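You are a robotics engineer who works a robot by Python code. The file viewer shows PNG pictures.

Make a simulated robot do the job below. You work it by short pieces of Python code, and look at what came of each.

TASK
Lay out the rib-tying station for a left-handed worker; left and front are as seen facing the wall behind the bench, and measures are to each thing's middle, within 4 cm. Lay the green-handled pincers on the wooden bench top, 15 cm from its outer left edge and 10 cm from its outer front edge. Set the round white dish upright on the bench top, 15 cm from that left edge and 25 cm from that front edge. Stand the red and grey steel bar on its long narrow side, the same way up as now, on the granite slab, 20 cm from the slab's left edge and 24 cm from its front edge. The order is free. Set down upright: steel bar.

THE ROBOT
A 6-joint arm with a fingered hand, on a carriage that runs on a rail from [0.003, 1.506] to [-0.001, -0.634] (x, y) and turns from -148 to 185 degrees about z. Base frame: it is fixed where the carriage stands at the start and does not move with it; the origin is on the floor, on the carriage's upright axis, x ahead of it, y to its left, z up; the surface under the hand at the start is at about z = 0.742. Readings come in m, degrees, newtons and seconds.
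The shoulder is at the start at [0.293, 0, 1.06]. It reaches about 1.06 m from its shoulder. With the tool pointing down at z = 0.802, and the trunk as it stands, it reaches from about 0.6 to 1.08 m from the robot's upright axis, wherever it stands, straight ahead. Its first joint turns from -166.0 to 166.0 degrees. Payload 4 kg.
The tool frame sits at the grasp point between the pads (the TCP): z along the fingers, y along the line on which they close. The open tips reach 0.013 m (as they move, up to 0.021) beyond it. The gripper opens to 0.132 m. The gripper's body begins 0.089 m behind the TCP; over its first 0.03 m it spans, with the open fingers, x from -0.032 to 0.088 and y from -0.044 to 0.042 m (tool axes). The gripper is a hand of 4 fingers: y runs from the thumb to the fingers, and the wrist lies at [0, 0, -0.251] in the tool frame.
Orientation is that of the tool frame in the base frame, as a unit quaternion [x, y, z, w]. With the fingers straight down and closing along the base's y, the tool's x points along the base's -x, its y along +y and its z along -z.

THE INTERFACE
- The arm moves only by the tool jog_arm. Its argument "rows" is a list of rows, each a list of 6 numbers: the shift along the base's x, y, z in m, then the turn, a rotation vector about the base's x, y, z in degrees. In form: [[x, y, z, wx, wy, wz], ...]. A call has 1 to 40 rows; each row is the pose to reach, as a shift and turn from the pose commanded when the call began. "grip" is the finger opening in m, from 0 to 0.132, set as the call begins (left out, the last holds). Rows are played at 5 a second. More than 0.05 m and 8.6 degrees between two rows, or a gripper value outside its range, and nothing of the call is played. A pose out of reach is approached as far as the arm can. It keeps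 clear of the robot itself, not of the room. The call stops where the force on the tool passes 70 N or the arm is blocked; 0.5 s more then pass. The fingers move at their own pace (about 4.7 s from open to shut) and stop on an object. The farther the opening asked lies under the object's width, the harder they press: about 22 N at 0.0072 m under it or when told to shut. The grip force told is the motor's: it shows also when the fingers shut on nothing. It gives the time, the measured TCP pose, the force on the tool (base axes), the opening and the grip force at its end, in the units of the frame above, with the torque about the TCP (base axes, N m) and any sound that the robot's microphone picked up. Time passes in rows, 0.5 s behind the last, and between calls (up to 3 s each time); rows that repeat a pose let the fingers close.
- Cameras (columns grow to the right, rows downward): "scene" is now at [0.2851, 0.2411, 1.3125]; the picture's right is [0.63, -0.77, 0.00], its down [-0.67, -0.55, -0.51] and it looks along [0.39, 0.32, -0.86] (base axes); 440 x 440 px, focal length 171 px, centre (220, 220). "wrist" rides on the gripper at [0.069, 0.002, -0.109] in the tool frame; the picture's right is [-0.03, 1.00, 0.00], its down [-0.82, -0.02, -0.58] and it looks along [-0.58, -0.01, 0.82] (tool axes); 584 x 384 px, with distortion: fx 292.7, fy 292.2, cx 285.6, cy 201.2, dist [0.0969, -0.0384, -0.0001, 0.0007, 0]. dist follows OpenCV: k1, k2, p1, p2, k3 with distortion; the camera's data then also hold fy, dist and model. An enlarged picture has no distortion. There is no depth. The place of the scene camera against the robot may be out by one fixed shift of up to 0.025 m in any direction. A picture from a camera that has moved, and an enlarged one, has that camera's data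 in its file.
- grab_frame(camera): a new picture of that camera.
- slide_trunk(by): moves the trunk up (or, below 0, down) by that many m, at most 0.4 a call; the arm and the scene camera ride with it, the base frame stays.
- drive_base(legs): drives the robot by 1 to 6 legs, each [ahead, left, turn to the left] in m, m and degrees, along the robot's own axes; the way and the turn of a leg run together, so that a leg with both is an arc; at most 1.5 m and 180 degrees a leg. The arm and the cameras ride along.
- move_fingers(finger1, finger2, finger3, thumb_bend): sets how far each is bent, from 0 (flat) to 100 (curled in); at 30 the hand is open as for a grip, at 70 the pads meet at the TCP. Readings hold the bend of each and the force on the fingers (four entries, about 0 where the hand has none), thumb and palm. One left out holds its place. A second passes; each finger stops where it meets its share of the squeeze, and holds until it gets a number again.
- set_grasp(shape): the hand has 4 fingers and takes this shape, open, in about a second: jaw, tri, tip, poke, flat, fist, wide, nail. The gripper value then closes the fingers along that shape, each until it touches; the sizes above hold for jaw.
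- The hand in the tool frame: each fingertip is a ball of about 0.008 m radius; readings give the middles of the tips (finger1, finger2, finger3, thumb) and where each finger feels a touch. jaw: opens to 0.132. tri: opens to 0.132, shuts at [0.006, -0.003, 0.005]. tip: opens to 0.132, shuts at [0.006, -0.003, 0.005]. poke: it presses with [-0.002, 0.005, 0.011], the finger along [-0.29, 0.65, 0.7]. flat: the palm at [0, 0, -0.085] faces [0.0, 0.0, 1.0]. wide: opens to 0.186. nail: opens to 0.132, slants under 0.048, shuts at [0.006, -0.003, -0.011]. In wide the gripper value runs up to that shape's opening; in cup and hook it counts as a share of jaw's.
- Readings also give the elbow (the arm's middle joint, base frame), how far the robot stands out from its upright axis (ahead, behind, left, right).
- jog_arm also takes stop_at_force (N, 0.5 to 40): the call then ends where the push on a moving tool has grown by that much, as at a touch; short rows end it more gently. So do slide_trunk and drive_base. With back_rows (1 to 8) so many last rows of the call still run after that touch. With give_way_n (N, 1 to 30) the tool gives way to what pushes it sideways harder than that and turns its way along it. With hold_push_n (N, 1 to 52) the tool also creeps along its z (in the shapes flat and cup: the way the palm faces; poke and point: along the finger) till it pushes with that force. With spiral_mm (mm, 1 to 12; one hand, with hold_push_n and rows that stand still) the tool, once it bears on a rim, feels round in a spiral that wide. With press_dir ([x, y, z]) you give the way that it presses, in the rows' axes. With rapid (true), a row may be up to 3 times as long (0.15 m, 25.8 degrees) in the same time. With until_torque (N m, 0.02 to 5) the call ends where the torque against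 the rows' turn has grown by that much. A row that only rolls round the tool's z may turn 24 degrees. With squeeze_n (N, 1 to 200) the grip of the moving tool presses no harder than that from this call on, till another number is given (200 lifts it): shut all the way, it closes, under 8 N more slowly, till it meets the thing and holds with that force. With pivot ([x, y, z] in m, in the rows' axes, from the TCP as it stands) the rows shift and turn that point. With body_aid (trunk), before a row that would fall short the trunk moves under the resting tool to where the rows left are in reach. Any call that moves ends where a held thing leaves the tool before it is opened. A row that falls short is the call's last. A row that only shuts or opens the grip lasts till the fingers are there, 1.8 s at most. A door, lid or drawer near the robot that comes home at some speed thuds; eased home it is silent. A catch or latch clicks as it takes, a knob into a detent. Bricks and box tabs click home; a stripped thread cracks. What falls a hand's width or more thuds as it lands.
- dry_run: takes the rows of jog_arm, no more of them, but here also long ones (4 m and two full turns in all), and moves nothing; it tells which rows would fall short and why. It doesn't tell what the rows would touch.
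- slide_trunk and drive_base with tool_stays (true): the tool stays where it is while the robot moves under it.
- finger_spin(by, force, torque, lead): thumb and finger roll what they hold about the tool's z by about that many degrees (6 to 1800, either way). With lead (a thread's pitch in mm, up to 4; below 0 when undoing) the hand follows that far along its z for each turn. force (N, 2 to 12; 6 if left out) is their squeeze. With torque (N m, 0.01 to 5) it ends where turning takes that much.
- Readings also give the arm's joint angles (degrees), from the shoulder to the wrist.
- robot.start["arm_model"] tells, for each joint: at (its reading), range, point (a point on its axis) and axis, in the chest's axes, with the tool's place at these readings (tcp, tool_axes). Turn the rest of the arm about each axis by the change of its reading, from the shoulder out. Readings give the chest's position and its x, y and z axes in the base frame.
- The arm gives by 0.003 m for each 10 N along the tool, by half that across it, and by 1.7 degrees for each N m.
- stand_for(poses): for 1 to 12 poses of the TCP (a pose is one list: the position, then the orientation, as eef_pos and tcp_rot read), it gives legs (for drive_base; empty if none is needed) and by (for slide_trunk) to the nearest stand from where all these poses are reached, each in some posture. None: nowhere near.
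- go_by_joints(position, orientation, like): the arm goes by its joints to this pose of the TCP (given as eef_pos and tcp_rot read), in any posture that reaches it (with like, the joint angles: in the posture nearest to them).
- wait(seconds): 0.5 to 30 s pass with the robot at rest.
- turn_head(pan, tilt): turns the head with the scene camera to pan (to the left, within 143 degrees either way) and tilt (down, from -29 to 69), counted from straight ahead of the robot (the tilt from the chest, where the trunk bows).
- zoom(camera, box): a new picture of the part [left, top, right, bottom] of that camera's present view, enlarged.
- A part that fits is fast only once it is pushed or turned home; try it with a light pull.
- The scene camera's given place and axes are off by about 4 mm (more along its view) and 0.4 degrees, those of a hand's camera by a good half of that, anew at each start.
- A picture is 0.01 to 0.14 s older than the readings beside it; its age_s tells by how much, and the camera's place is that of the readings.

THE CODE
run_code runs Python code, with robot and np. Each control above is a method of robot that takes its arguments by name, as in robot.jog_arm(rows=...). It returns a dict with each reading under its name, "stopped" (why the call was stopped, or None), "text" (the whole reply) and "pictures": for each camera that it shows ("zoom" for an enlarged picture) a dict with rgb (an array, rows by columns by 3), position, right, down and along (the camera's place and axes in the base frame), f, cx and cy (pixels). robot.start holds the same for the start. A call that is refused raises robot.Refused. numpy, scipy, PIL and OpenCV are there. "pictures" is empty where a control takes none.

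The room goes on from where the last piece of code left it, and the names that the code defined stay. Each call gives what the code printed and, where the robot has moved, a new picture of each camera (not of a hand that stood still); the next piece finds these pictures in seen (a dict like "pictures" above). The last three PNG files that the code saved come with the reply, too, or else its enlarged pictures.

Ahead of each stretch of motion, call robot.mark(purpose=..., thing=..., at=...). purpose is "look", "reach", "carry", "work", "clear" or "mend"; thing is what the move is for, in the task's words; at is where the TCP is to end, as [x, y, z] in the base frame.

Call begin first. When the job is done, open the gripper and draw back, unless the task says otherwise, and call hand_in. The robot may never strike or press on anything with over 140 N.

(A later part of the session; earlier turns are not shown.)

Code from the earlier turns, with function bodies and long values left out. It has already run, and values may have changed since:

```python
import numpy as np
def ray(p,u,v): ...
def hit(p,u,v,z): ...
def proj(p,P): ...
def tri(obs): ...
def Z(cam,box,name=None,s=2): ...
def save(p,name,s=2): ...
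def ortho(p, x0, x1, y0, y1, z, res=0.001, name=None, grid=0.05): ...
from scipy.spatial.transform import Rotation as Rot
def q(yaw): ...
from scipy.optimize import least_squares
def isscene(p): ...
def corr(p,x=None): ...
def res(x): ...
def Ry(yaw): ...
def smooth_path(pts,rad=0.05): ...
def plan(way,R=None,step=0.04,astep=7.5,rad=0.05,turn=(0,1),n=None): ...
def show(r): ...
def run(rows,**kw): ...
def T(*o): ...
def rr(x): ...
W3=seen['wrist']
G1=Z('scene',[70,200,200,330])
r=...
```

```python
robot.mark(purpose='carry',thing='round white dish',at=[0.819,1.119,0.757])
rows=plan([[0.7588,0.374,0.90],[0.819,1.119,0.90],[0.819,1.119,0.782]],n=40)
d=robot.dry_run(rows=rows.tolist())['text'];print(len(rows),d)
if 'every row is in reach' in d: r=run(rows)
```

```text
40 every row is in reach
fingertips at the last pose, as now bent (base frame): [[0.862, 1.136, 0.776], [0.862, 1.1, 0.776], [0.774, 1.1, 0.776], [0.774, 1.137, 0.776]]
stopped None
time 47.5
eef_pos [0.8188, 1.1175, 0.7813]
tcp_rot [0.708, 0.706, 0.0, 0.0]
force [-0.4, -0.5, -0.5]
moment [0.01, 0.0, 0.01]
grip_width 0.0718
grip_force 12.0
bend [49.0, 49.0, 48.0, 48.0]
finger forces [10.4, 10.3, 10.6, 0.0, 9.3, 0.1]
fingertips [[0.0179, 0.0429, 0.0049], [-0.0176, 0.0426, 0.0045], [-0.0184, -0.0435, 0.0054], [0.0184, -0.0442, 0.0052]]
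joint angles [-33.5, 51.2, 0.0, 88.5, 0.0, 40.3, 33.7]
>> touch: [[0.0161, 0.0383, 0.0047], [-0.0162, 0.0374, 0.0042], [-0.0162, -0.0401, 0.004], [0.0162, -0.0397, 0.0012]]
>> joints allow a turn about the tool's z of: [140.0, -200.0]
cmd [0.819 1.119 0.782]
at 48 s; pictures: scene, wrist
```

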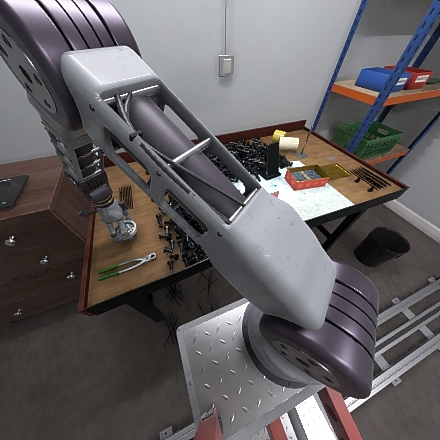

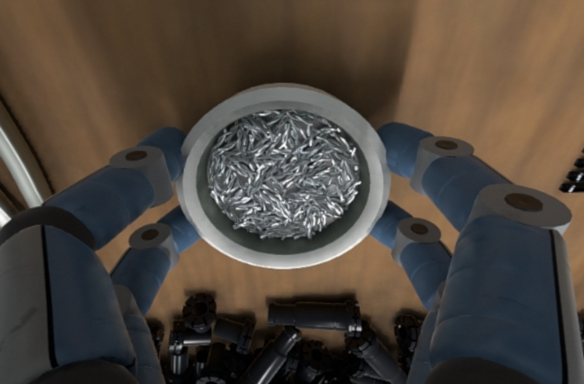

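```python
dz=[-0.004,-0.009,-0.014,-0.018,-0.021,-0.0225,-0.0235,-0.0245,-0.0255,-0.0265,-0.0275,-0.0285,-0.0295]
r=run([[0,0,z,0,0,0] for z in dz],stop_at_force=3)
```

```text
stopped stopped in row 7: the force on the tool changed by as much as was asked; the commanded pose now lies on the row's line, as far along as the tool got
time 49.5
eef_pos [0.8191, 1.1172, 0.7587]
tcp_rot [0.708, 0.706, 0.0, -0.001]
force [0.2, 0.5, 0.6]
moment [0.01, 0.05, -0.03]
grip_width 0.0717
grip_force 12.0
bend [49.0, 49.0, 48.0, 48.0]
finger forces [10.8, 10.7, 11.0, 0.0, 9.5, 0.0]
fingertips [[0.0179, 0.0429, 0.0049], [-0.0176, 0.0426, 0.0045], [-0.0184, -0.0435, 0.0054], [0.0184, -0.0442, 0.0052]]
joint angles [-33.4, 53.3, 0.0, 88.5, 0.1, 38.2, 33.5]
>> touch: [[0.0162, 0.038, 0.0041], [-0.0157, 0.0375, 0.0058], [-0.0155, -0.0403, 0.0044], [0.0163, -0.0404, 0.0013]]
>> joints allow a turn about the tool's z of: [140.0, -200.0]
>> stopped in row 7: the force on the tool changed by as much as was asked; the commanded pose now lies on the row's line, as far along as the tool got
cmd [0.8191 1.1172 0.7587]
at 49 s; pictures: scene, wrist
```

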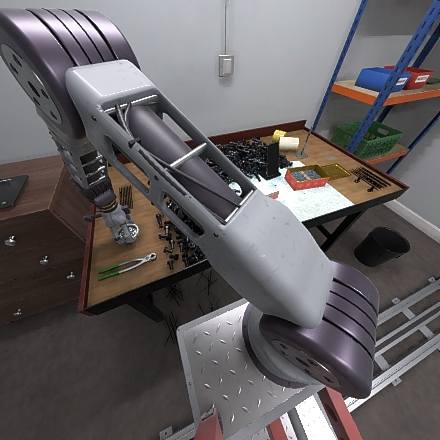

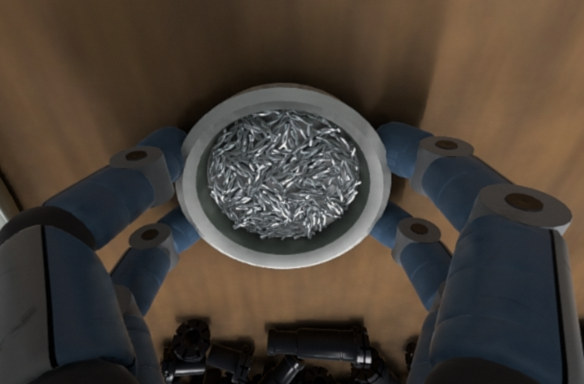

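```python
robot.mark(purpose='clear',thing='round white dish',at=[0.8191,1.1172,0.7587])
r=run([[0,0,0,0,0,0]],grip=0.105)
if r['grip_width']>0.098:
    robot.mark(purpose='reach',thing='red and grey steel bar',at=[0.759,0.5464,0.795])
    rows=plan([[0.8191,1.1172,0.89],[0.759,0.5464,0.89],[0.759,0.5464,0.85]],Ry(-85.4),step=0.048,turn=(0.2,0.9))
    d=robot.dry_run(rows=rows.tolist())['text'];print(len(rows),d)
    if 'every row is in reach' in d: r=run(rows)
```

```text
stopped None
time 51.2
eef_pos [0.8191, 1.1172, 0.7587]
tcp_rot [0.708, 0.706, 0.0, 0.0]
force [1.0, 0.0, -0.1]
moment [-0.03, -0.03, -0.01]
grip_width 0.1042
grip_force 0.0
bend [38.0, 38.0, 38.0, 39.0]
finger forces [0.0, 0.0, 0.0, 0.0, 0.1, 0.0]
fingertips [[0.0176, 0.0607, 0.0064], [-0.0181, 0.0592, 0.0057], [-0.0179, -0.0606, 0.0059], [0.0186, -0.0611, 0.0046]]
joint angles [-33.4, 53.3, 0.0, 88.5, 0.0, 38.2, 33.6]
>> mean force: [-0.15, -0.13, 0.11]
>> joints allow a turn about the tool's z of: [140.0, -200.0]
cmd [0.8191 1.1172 0.7587]
24 every row is in reach
fingertips at the last pose, as now bent (base frame): [[0.817, 0.57, 0.845], [0.82, 0.534, 0.845], [0.7, 0.524, 0.846], [0.696, 0.561, 0.846]]
stopped None
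time 56.4
eef_pos [0.7584, 0.5465, 0.851]
tcp_rot [0.681, 0.732, 0.001, -0.002]
force [-0.5, -0.3, 0.0]
moment [0.04, 0.02, 0.0]
grip_width 0.1042
grip_force 0.0
bend [38.0, 38.0, 38.0, 39.0]
finger forces [0.0, 0.0, 0.0, 0.0, 0.0, 0.1]
fingertips [[0.0176, 0.0607, 0.0064], [-0.0181, 0.0592, 0.0057], [-0.0179, -0.0606, 0.0059], [0.0186, -0.0611, 0.0046]]
joint angles [25.8, 34.0, 0.0, 111.6, 0.1, 34.6, -30.0]
>> joints allow a turn about the tool's z of: [200.0, -140.0]
cmd [0.759  0.5464 0.85  ]
at 56 s; pictures: scene, wrist
```

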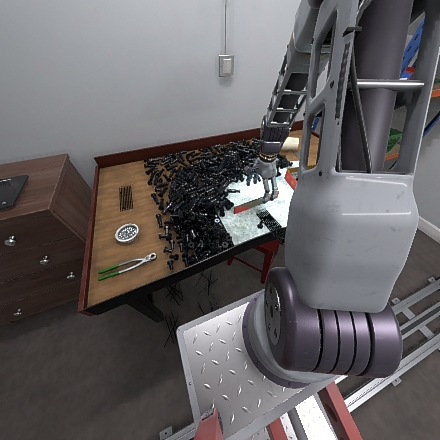

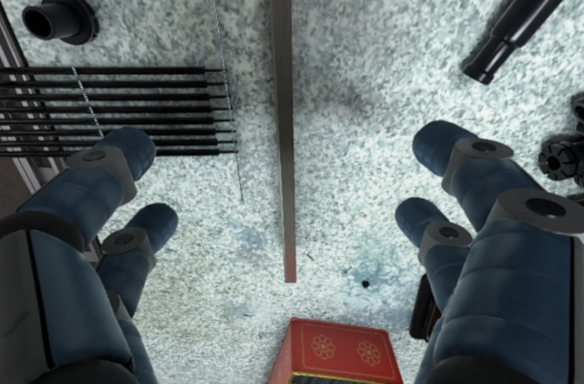

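```python
W4=seen['wrist']
for uv in [(279,2),(291,2),(282,140),(294,140),(286,282),(296,282)]: print(hit(corr(W4),*uv,0.8035))
ortho(corr(W4),0.70,0.82,0.40,0.62,0.8035,res=0.00025,name='o3.png',grid=0.01)
G4=Z('scene',[70,200,200,330])
ortho(corr(G4),0.53,0.95,0.9,1.32,0.762,res=0.0006,name='o2.png')
ortho(corr(W4),0.66,0.96,0.33,0.62,0.763,res=0.0004,name='o1.png',grid=0.02)
```

```text
[0.753  0.6096 0.8035]
[0.7582 0.6098 0.8035]
[0.7568 0.5473 0.8035]
[0.7636 0.5476 0.8035]
[0.7649 0.4262 0.8035]
[0.7729 0.4266 0.8035]
at 56 s; pictures: o3.png, o2.png, o1.png
```

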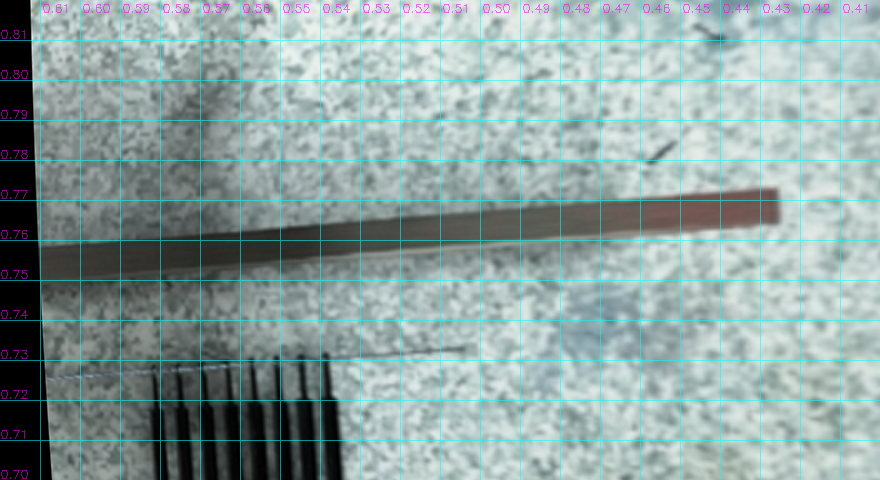

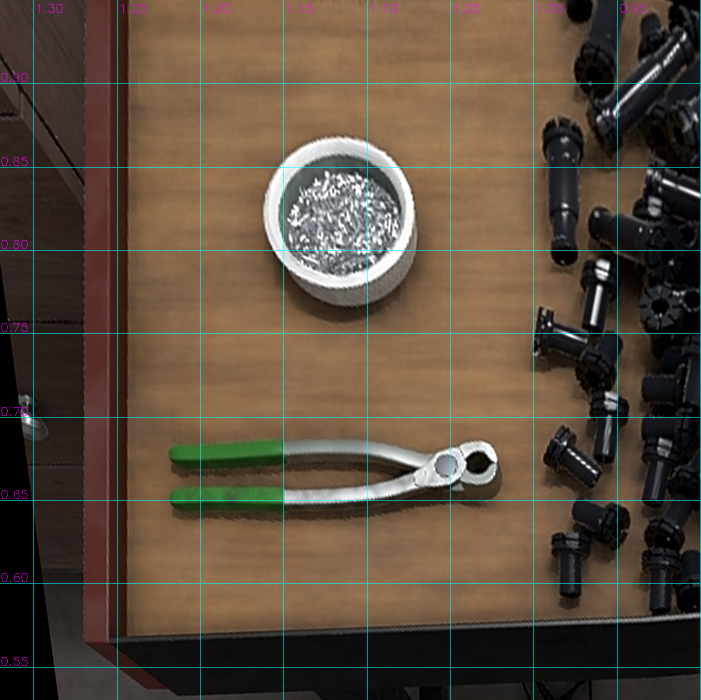

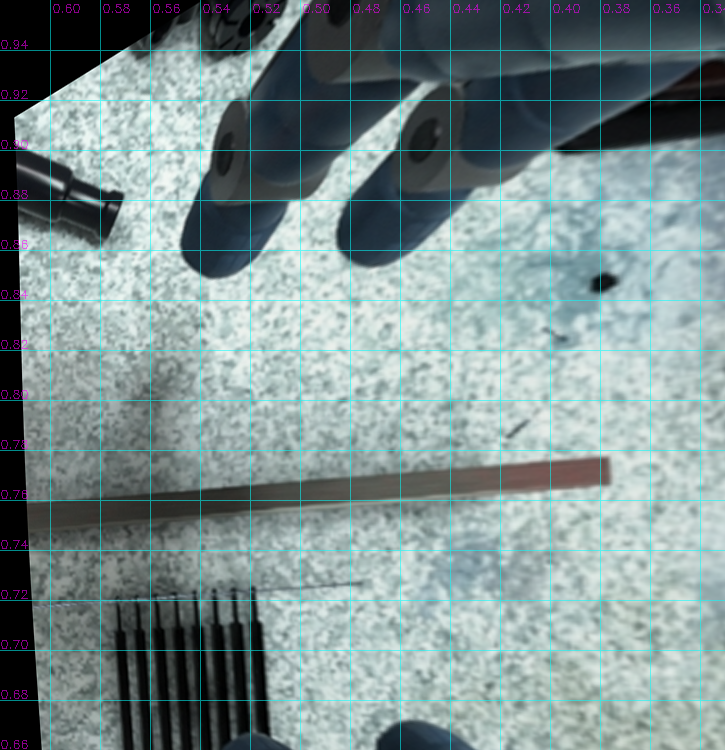

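```python
r=run(plan([[0.7597,0.546,0.795]],Ry(-85.6),step=0.012),grip=0.036,stop_at_force=4,squeeze_n=200)
```

```text
stopped None
time 59.1
eef_pos [0.7612, 0.5474, 0.7969]
tcp_rot [0.681, 0.732, 0.0, -0.001]
force [0.3, -0.7, 0.7]
moment [-0.01, 0.01, 0.01]
grip_width 0.0373
grip_force 0.0
bend [59.0, 59.0, 59.0, 58.0]
finger forces [0.0, 0.0, 0.1, 0.0, 0.1, 0.0]
fingertips [[0.0191, 0.026, 0.0054], [-0.0177, 0.0261, 0.0049], [-0.0176, -0.0266, 0.0045], [0.0188, -0.0263, 0.0042]]
joint angles [25.6, 39.9, 0.0, 111.7, 0.2, 28.6, -29.9]
>> joints allow a turn about the tool's z of: [200.0, -140.0]
cmd [0.7597 0.546  0.795 ]
at 59 s; pictures: scene, wrist
```

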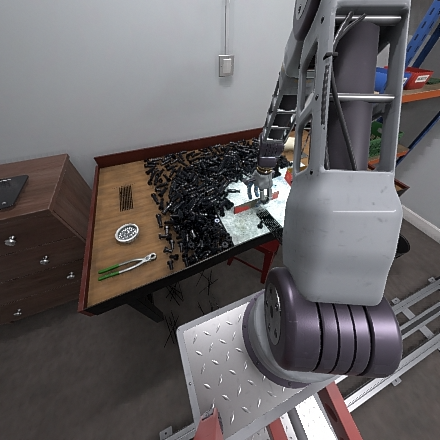

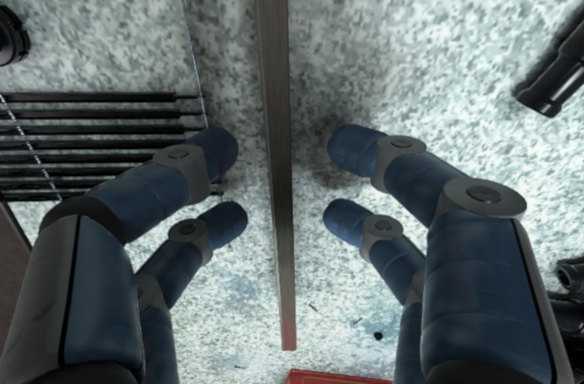

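```python
r=run([[-0.0015,-0.001,-0.001,0,0,0]]*8,grip=0.0)
H1=Z('scene',[225,165,290,230],'h1.png')
```

```text
stopped None
time 61.2
eef_pos [0.7591, 0.5463, 0.7938]
tcp_rot [0.681, 0.732, 0.002, -0.001]
force [1.3, -0.7, 0.7]
moment [0.06, -0.04, 0.07]
grip_width 0.0057
grip_force 22.0
bend [69.0, 69.0, 69.0, 68.0]
finger forces [18.9, 18.3, 16.9, 0.1, 19.0, 0.1]
fingertips [[0.018, 0.0094, 0.0055], [-0.0179, 0.0098, 0.0051], [-0.0184, -0.0104, 0.0056], [0.019, -0.01, 0.0044]]
joint angles [25.9, 40.1, 0.0, 111.8, 0.2, 28.2, -30.2]
>> mean force: [0.26, -0.07, 0.12]
>> touch: [[0.0171, 0.0039, 0.0049], [-0.0178, 0.0042, 0.0051], [-0.0184, -0.0052, 0.0052], [0.0194, -0.0048, 0.0046]]
>> joints allow a turn about the tool's z of: [200.0, -140.0]
cmd [0.7582 0.545  0.794 ]
at 61 s; pictures: scene, wrist, h1.png
```

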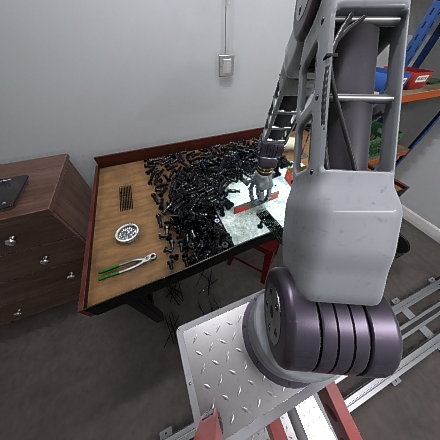

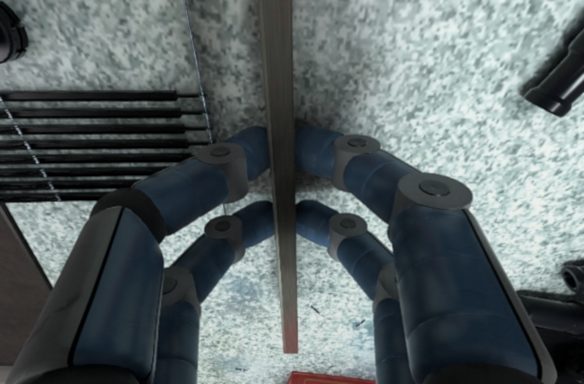

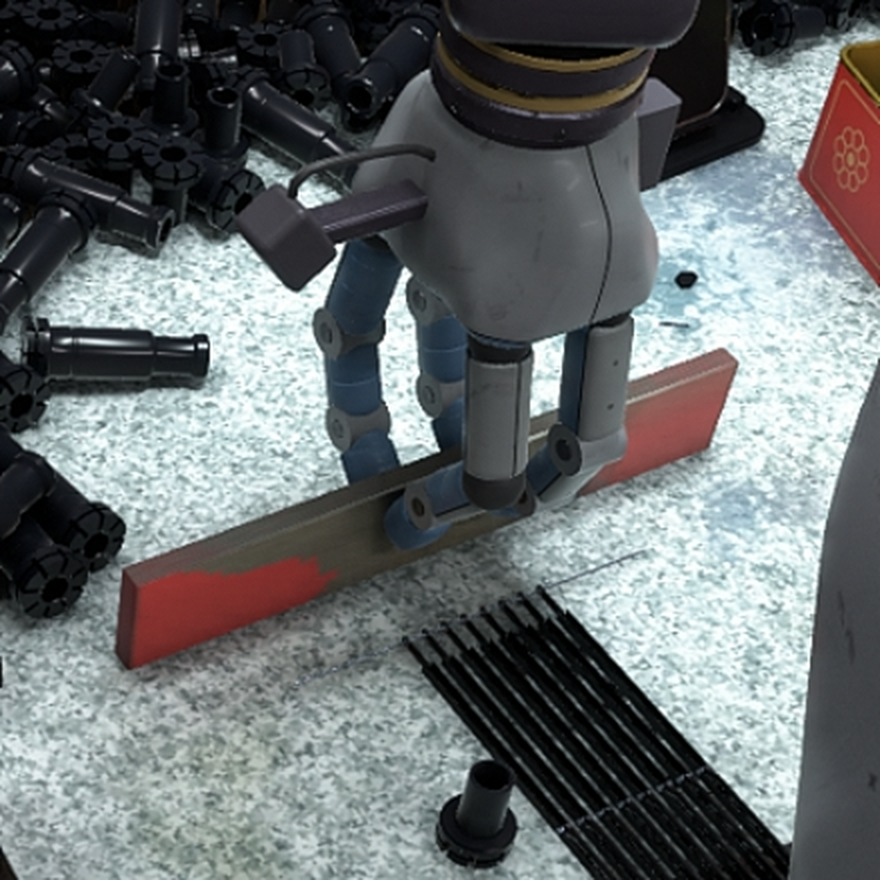

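```python
robot.mark(purpose='carry',thing='red and grey steel bar',at=[0.839,0.524,0.794])
rows=plan([[0.7582,0.545,0.838],[0.839,0.523,0.838],[0.839,0.523,0.818]],Ry(-88),step=0.016,rad=0.02,turn=(0.2,0.9))
r=run(rows)
H2=Z('scene',[215,155,290,230],'h2.png')
```

```text
stopped None
time 64.5
eef_pos [0.8383, 0.524, 0.82]
tcp_rot [0.695, 0.719, 0.0, 0.0]
force [-0.2, 0.1, -7.1]
moment [-0.01, 0.0, -0.02]
grip_width 0.0058
grip_force 21.9
bend [69.0, 69.0, 69.0, 68.0]
finger forces [19.7, 19.1, 19.3, 0.0, 19.3, 0.1]
fingertips [[0.018, 0.0094, 0.0055], [-0.0176, 0.0086, 0.0048], [-0.0184, -0.0104, 0.0056], [0.019, -0.01, 0.0044]]
joint angles [24.5, 44.4, 0.0, 96.0, 0.0, 39.6, -26.4]
>> touch: [[0.018, 0.0039, 0.0049], [-0.0177, 0.0054, 0.005], [-0.0178, -0.0054, 0.0058], [0.0191, -0.0049, 0.0048]]
>> joints allow a turn about the tool's z of: [200.0, -140.0]
cmd [0.839 0.523 0.818]
at 64 s; pictures: scene, wrist, h2.png
```

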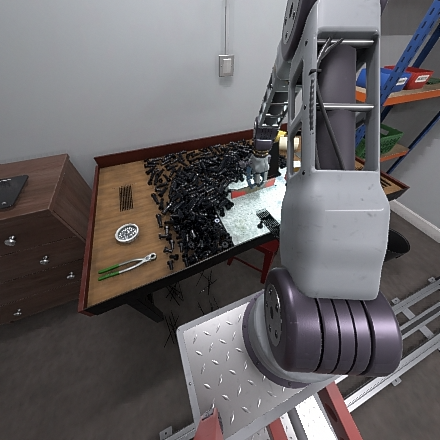

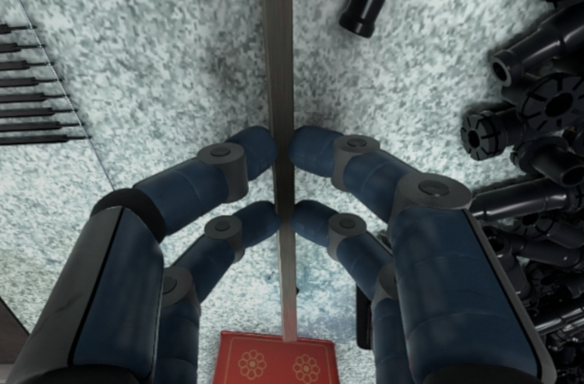

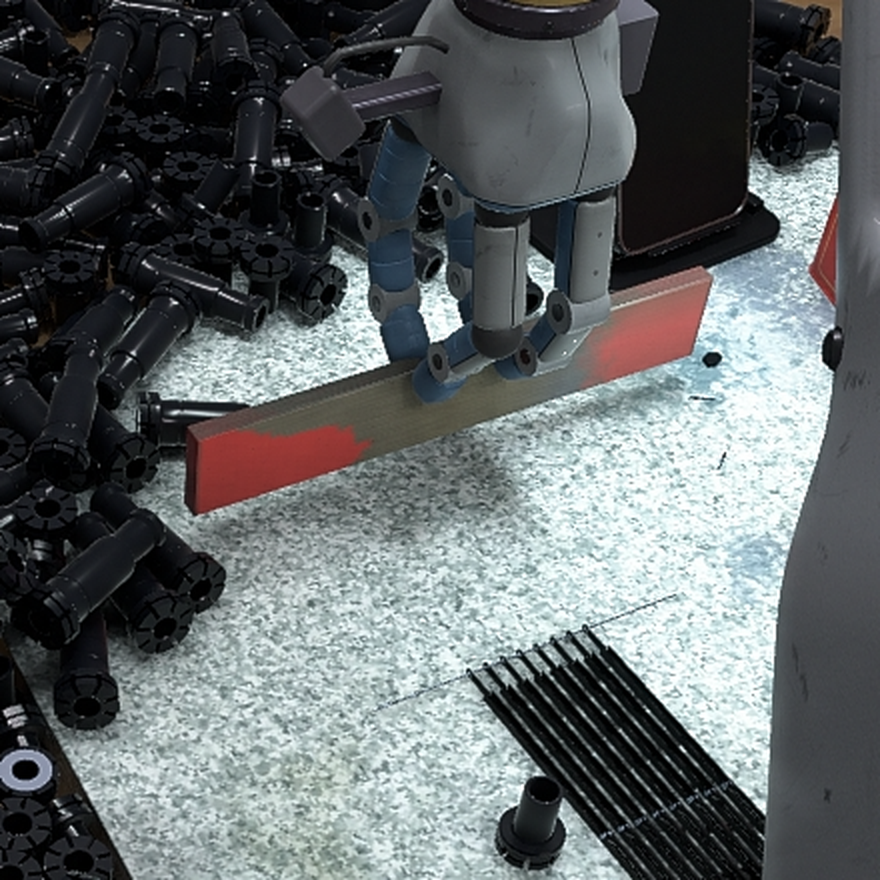

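```python
dz=[-0.003,-0.007,-0.011,-0.0135,-0.015]+list(np.arange(-0.016,-0.0305,-0.001))
r=run([[0,0,z,0,0,0] for z in dz],stop_at_force=7)
H3=Z('scene',[215,155,290,230],'h3.png')
```

```text
stopped stopped in row 11: the force on the tool changed by as much as was asked; the commanded pose now lies on the row's line, as far along as the tool got
time 67.1
eef_pos [0.8388, 0.5237, 0.8027]
tcp_rot [0.695, 0.719, 0.002, -0.001]
force [-0.5, -0.1, -5.5]
moment [0.1, -0.01, 0.02]
grip_width 0.0056
grip_force 22.4
bend [70.0, 70.0, 69.0, 68.0]
finger forces [20.8, 19.0, 19.0, 0.0, 20.5, 0.0]
fingertips [[0.018, 0.0094, 0.0055], [-0.0176, 0.0086, 0.0048], [-0.0184, -0.0104, 0.0056], [0.019, -0.01, 0.0044]]
joint angles [24.6, 46.1, 0.0, 95.6, 0.2, 38.4, -26.6]
>> touch: [[0.0182, 0.0041, 0.0047], [-0.0184, 0.0056, 0.0049], [-0.0186, -0.0052, 0.0053], [0.0193, -0.0043, 0.0053]]
>> joints allow a turn about the tool's z of: [200.0, -140.0]
>> stopped in row 11: the force on the tool changed by as much as was asked; the commanded pose now lies on the row's line, as far along as the tool got
cmd [0.8388 0.5237 0.8027]
at 67 s; pictures: scene, wrist, h3.png
```

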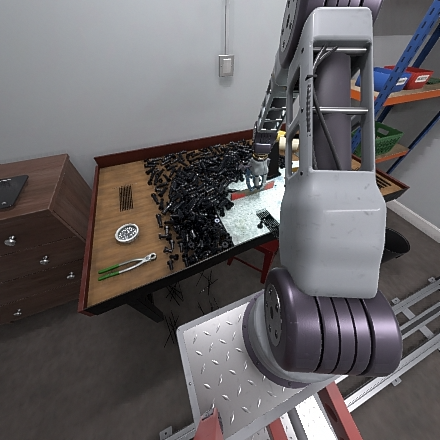

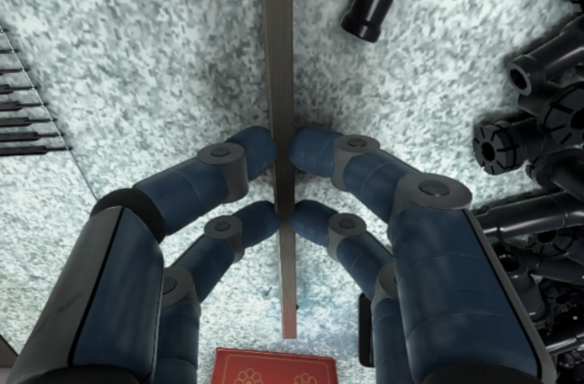

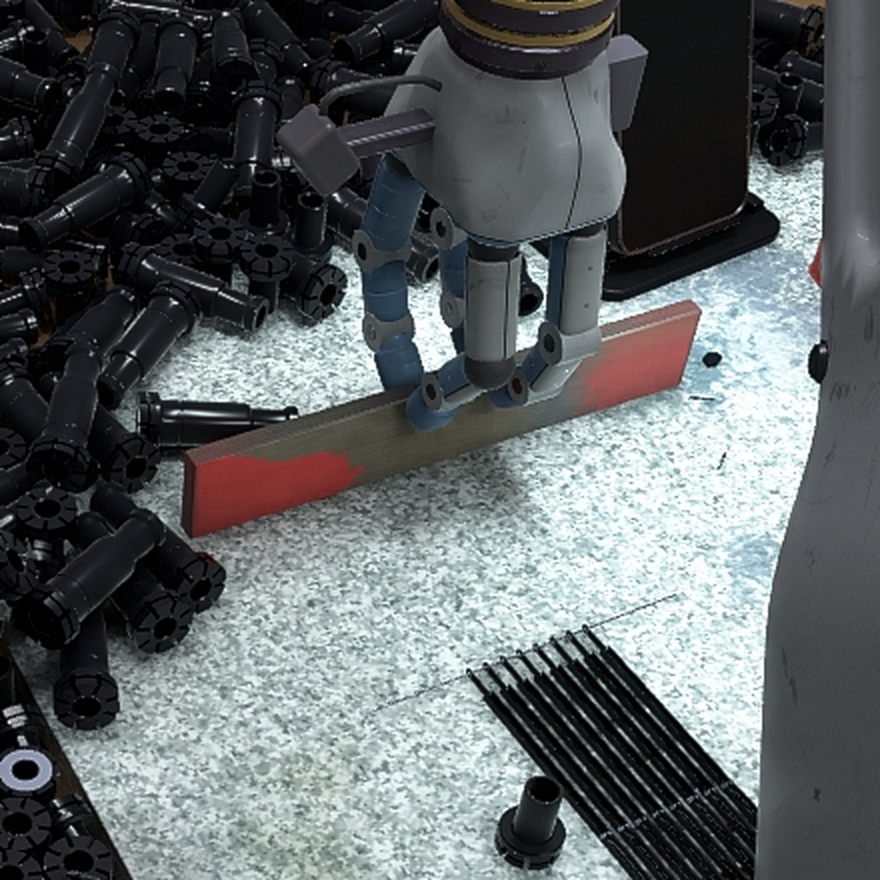

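```python
H4=Z('scene',[222,185,247,210],'h4.png');H5=Z('scene',[258,172,283,197],'h5.png');H6=Z('wrist',[225,275,355,360],'h6.png')
def barpts(x):
    R=Rot.from_rotvec(x[3:6],degrees=True)
    f=lambda a,b,c:x[:3]+R.apply([a*0.004,b*0.12,c*0.02])
    return dict(TLf=f(-1,1,1),TLb=f(1,1,1),BLf=f(-1,1,-1),BLb=f(1,1,-1),TRf=f(-1,-1,1),TRb=f(1,-1,1),BRf=f(-1,-1,-1))
def fitbar(obs,x0):
    def e(x):
        P=barpts(x);return np.concatenate([(proj(corr(p),P[k])[0]-np.array([u,v])/2)/p['f']*1000 for p,k,u,v in obs])
    s=least_squares(e,x0);print(s.x,np.abs(s.fun).max());return s.x
x=fitbar([(H1,'TLf',133,581),(H1,'TLb',121,568),(H1,'BLf',130,669),(H1,'BLb',117,655),(H1,'TRf',739,362),(H1,'TRb',724,348),(H1,'BRf',711,449)],[0.76,0.546,0.783,0,0,4])
x=fitbar([(H3,'TLf',192,464),(H3,'TLb',184,452),(H3,'BLf',190,538),(H3,'BLb',182,527),(H3,'TRf',702,310),(H3,'TRb',690,299),(H3,'BRf',680,386)],[0.84,0.524,0.783,0,0,2])
```

```text
[ 0.7601  0.5448  0.7824 -0.2051  2.6816  4.2243] 0.5833581902557112
[ 0.841   0.5216  0.7811 -0.3901  1.7041  1.5391] 0.47975624159526536
at 67 s; pictures: h4.png, h5.png, h6.png
```

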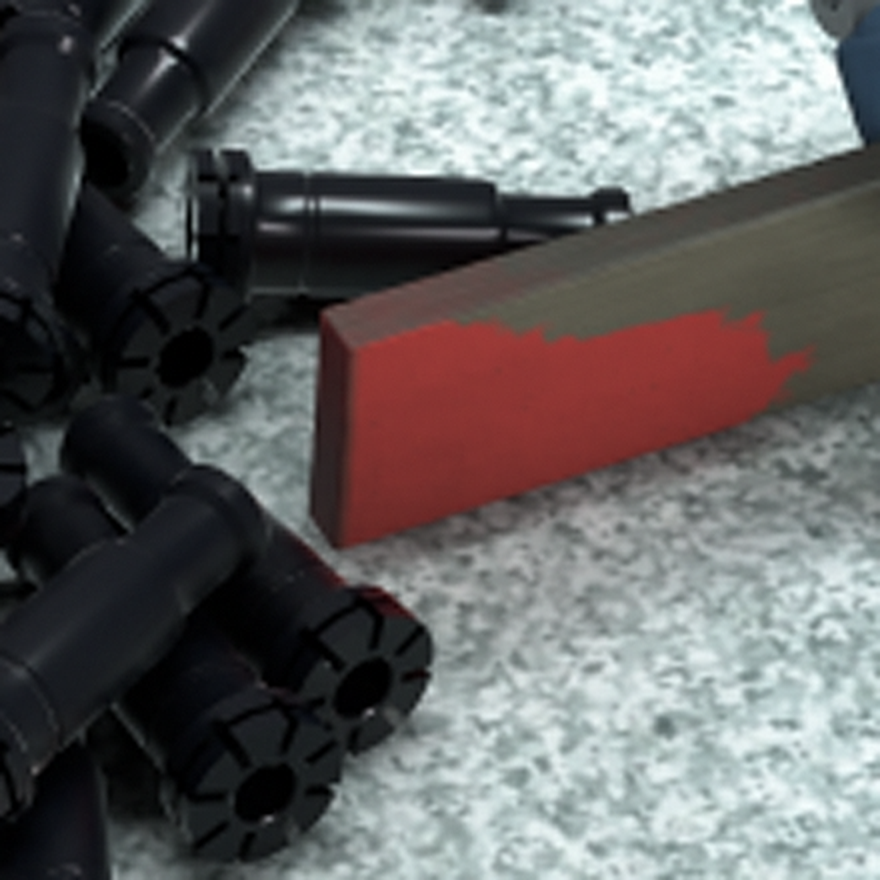

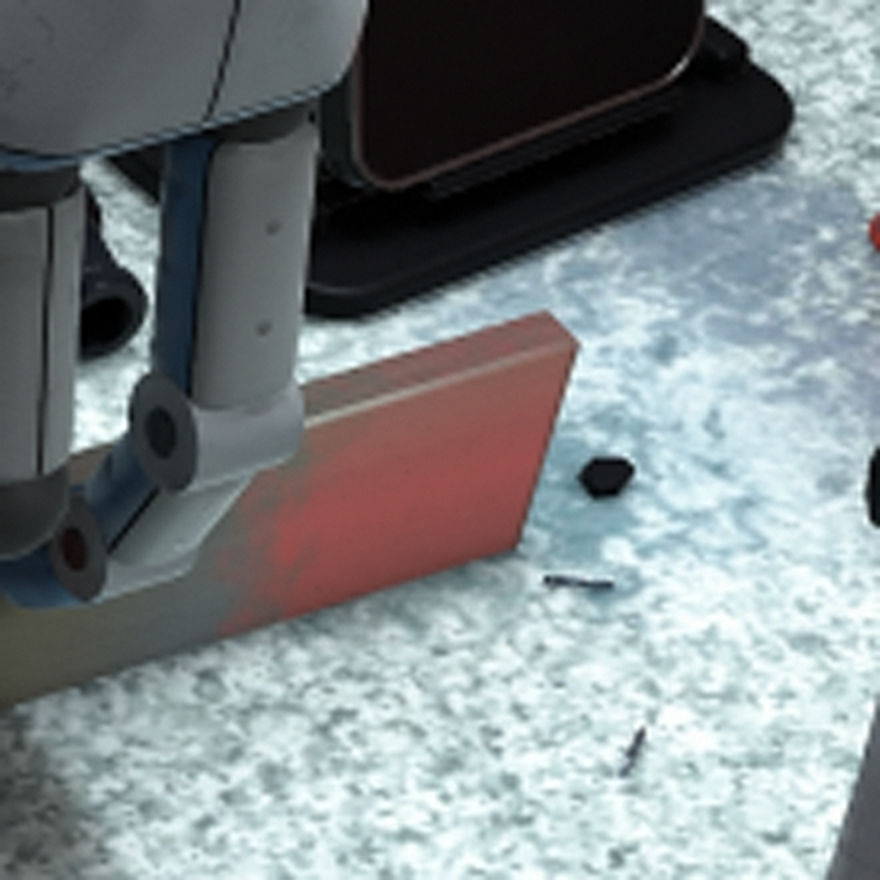

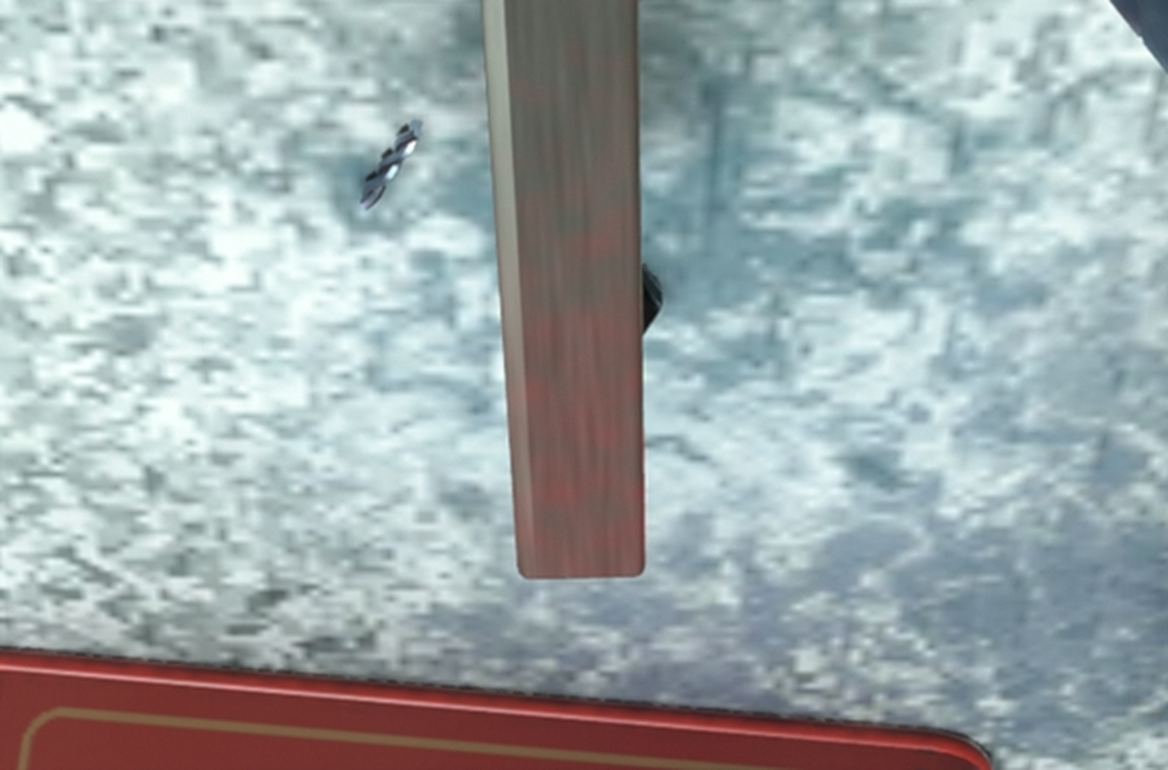

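```python
r=run([[0,0,-0.001,0,0,0],[0,0,-0.002,0,0,0]])
```

```text
stopped None
time 67.5
eef_pos [0.8385, 0.5237, 0.8026]
tcp_rot [0.695, 0.719, 0.002, 0.0]
force [1.2, -0.5, -1.5]
moment [0.11, -0.02, 0.01]
grip_width 0.0056
grip_force 21.8
bend [70.0, 70.0, 69.0, 68.0]
finger forces [21.3, 19.5, 18.9, 0.0, 20.6, 0.0]
fingertips [[0.018, 0.0094, 0.0055], [-0.0176, 0.0086, 0.0048], [-0.0184, -0.0104, 0.0056], [0.019, -0.01, 0.0044]]
joint angles [24.6, 46.0, 0.0, 95.7, 0.3, 38.1, -26.6]
>> touch: [[0.0183, 0.0047, 0.0042], [-0.018, 0.0045, 0.0054], [-0.0183, -0.0052, 0.005], [0.0193, -0.0052, 0.0046]]
>> joints allow a turn about the tool's z of: [200.0, -140.0]
cmd [0.8388 0.5237 0.8007]
at 68 s; pictures: scene, wrist
```

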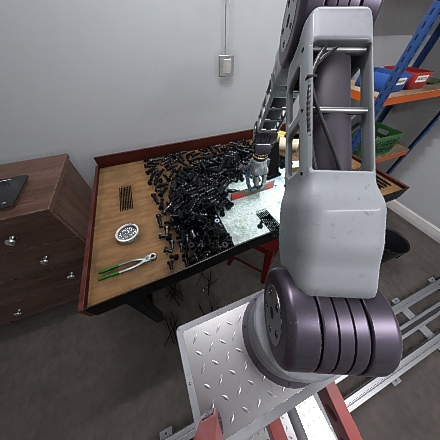

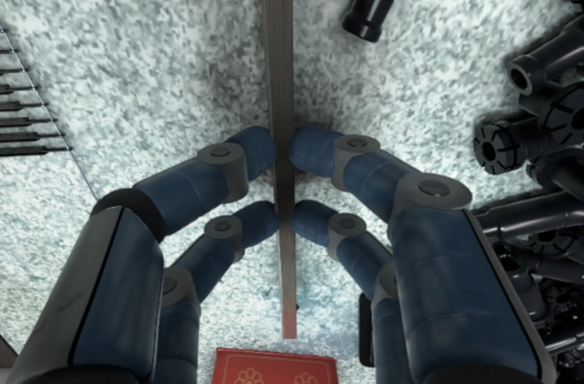

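```python
robot.mark(purpose='clear',thing='red and grey steel bar',at=[0.77,0.53,0.97])
r=run([[0,0,0,0,0,0]],grip=0.04)
if r['grip_width']>0.033:
    r=run(plan([[0.8388,0.5237,0.89],[0.77,0.53,0.97]],step=0.03),grip=0.08)
K1=Z('scene',[205,150,305,250],'k1.png')
```

```text
stopped None
time 70.0
eef_pos [0.8384, 0.5237, 0.8026]
tcp_rot [0.696, 0.719, 0.001, 0.001]
force [-0.6, 0.1, 1.2]
moment [-0.05, 0.01, 0.02]
grip_width 0.0406
grip_force 0.0
bend [58.0, 58.0, 58.0, 57.0]
finger forces [0.1, 0.0, 0.0, 0.0, 0.0, 0.0]
fingertips [[0.0175, 0.0283, 0.0051], [-0.0176, 0.0267, 0.0054], [-0.0184, -0.0269, 0.0046], [0.0189, -0.0279, 0.0048]]
joint angles [24.5, 46.0, 0.0, 95.7, 0.0, 38.2, -26.4]
>> mean force: [-0.2, 0.23, -0.71]
>> joints allow a turn about the tool's z of: [200.0, -140.0]
cmd [0.8388 0.5237 0.8007]
stopped None
time 72.4
eef_pos [0.7692, 0.5289, 0.9693]
tcp_rot [0.696, 0.719, 0.001, 0.001]
force [0.2, -1.3, -0.4]
moment [-0.01, 0.03, 0.02]
grip_width 0.0778
grip_force 0.0
bend [46.0, 46.0, 46.0, 47.0]
finger forces [0.0, 0.1, 0.1, 0.0, 0.1, 0.0]
fingertips [[0.0182, 0.0465, 0.005], [-0.0178, 0.0477, 0.0044], [-0.018, -0.0481, 0.005], [0.019, -0.047, 0.0057]]
joint angles [26.9, 25.0, 0.0, 104.2, 0.0, 50.8, -28.8]
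>> joints allow a turn about the tool's z of: [200.0, -140.0]
cmd [0.77 0.53 0.97]
at 72 s; pictures: scene, wrist, k1.png
```

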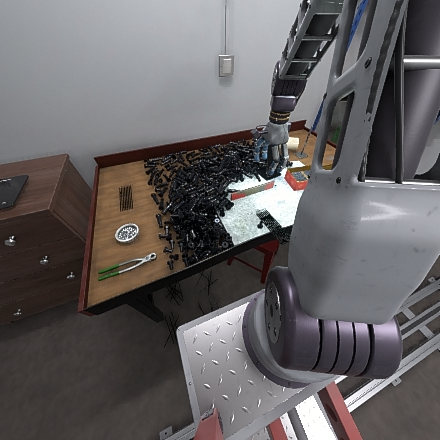

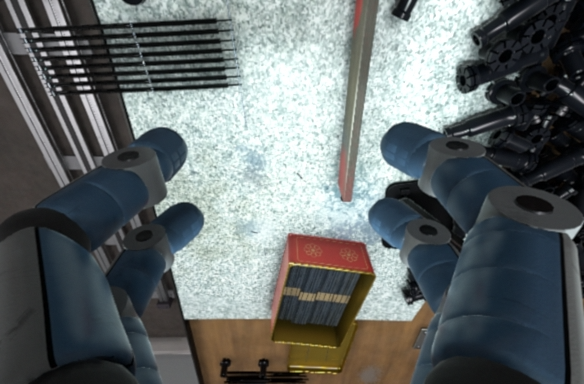

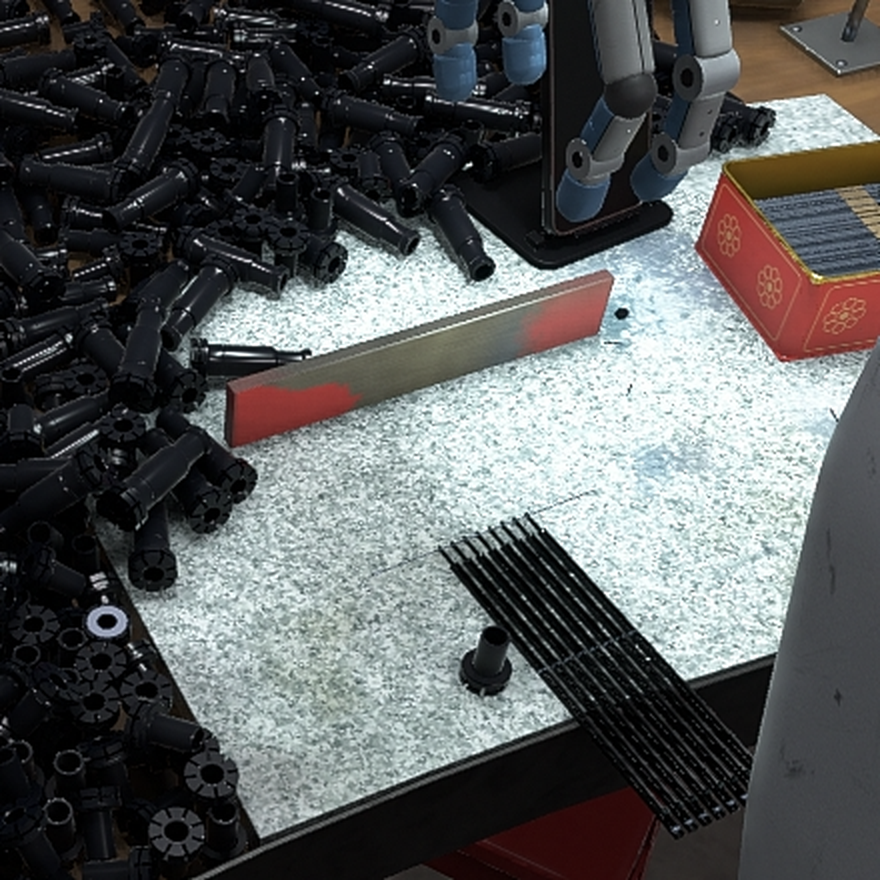

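```python
x=fitbar([(K1,'TLf',233,392),(K1,'TLb',227,383),(K1,'BLf',231,447),(K1,'BLb',224,439),(K1,'TRf',615,277),(K1,'TRb',606,268),(K1,'BRf',598,334)],[0.84,0.524,0.783,0,0,2])
c=hit(corr(K1),261/2,839/2,0.762);f=hit(corr(K1),688/2,679/2,0.762)
print('bar from slab left, front',c[1]-x[1],x[0]-f[0],c,f)
K2=Z('scene',[70,195,200,325],'k2.png')
ortho(corr(K1),0.55,1.0,0.3,0.8,0.762,res=0.0006,name='o1.png')
```

```text
[ 0.8389  0.5228  0.7833 -0.0107  1.0904  1.8538] 0.705944407188632
bar from slab left, front 0.20807144293612923 0.23367291040856575 [0.6007 0.7308 0.762 ] [0.6052 0.5035 0.762 ]
at 72 s; pictures: k2.png, o1.png
```

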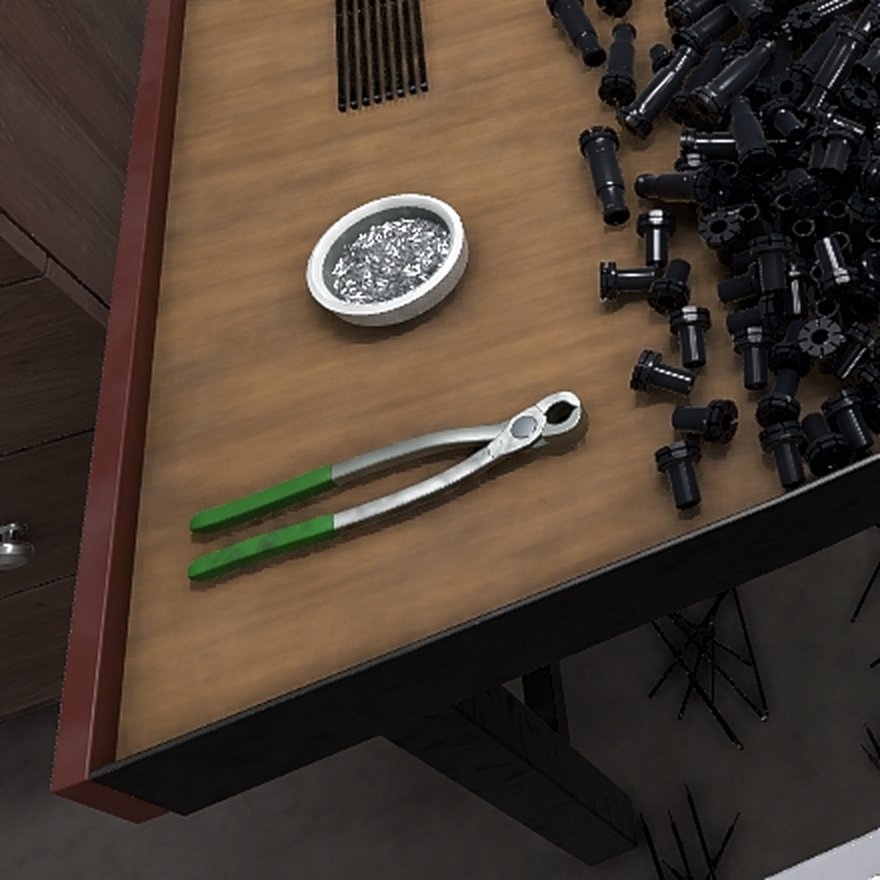

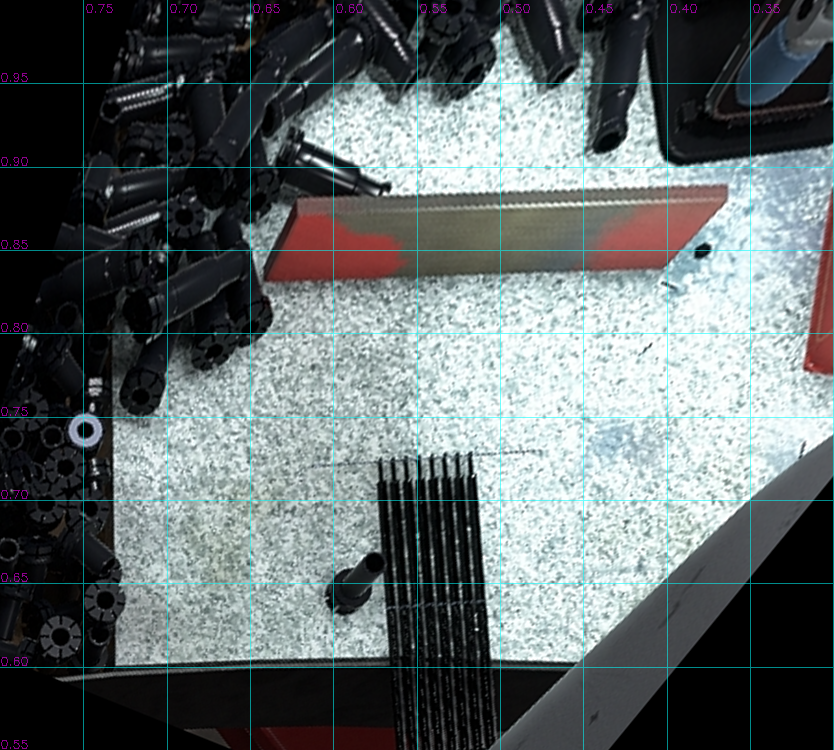

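Request:
hand_in()

```text
Handed in.
```

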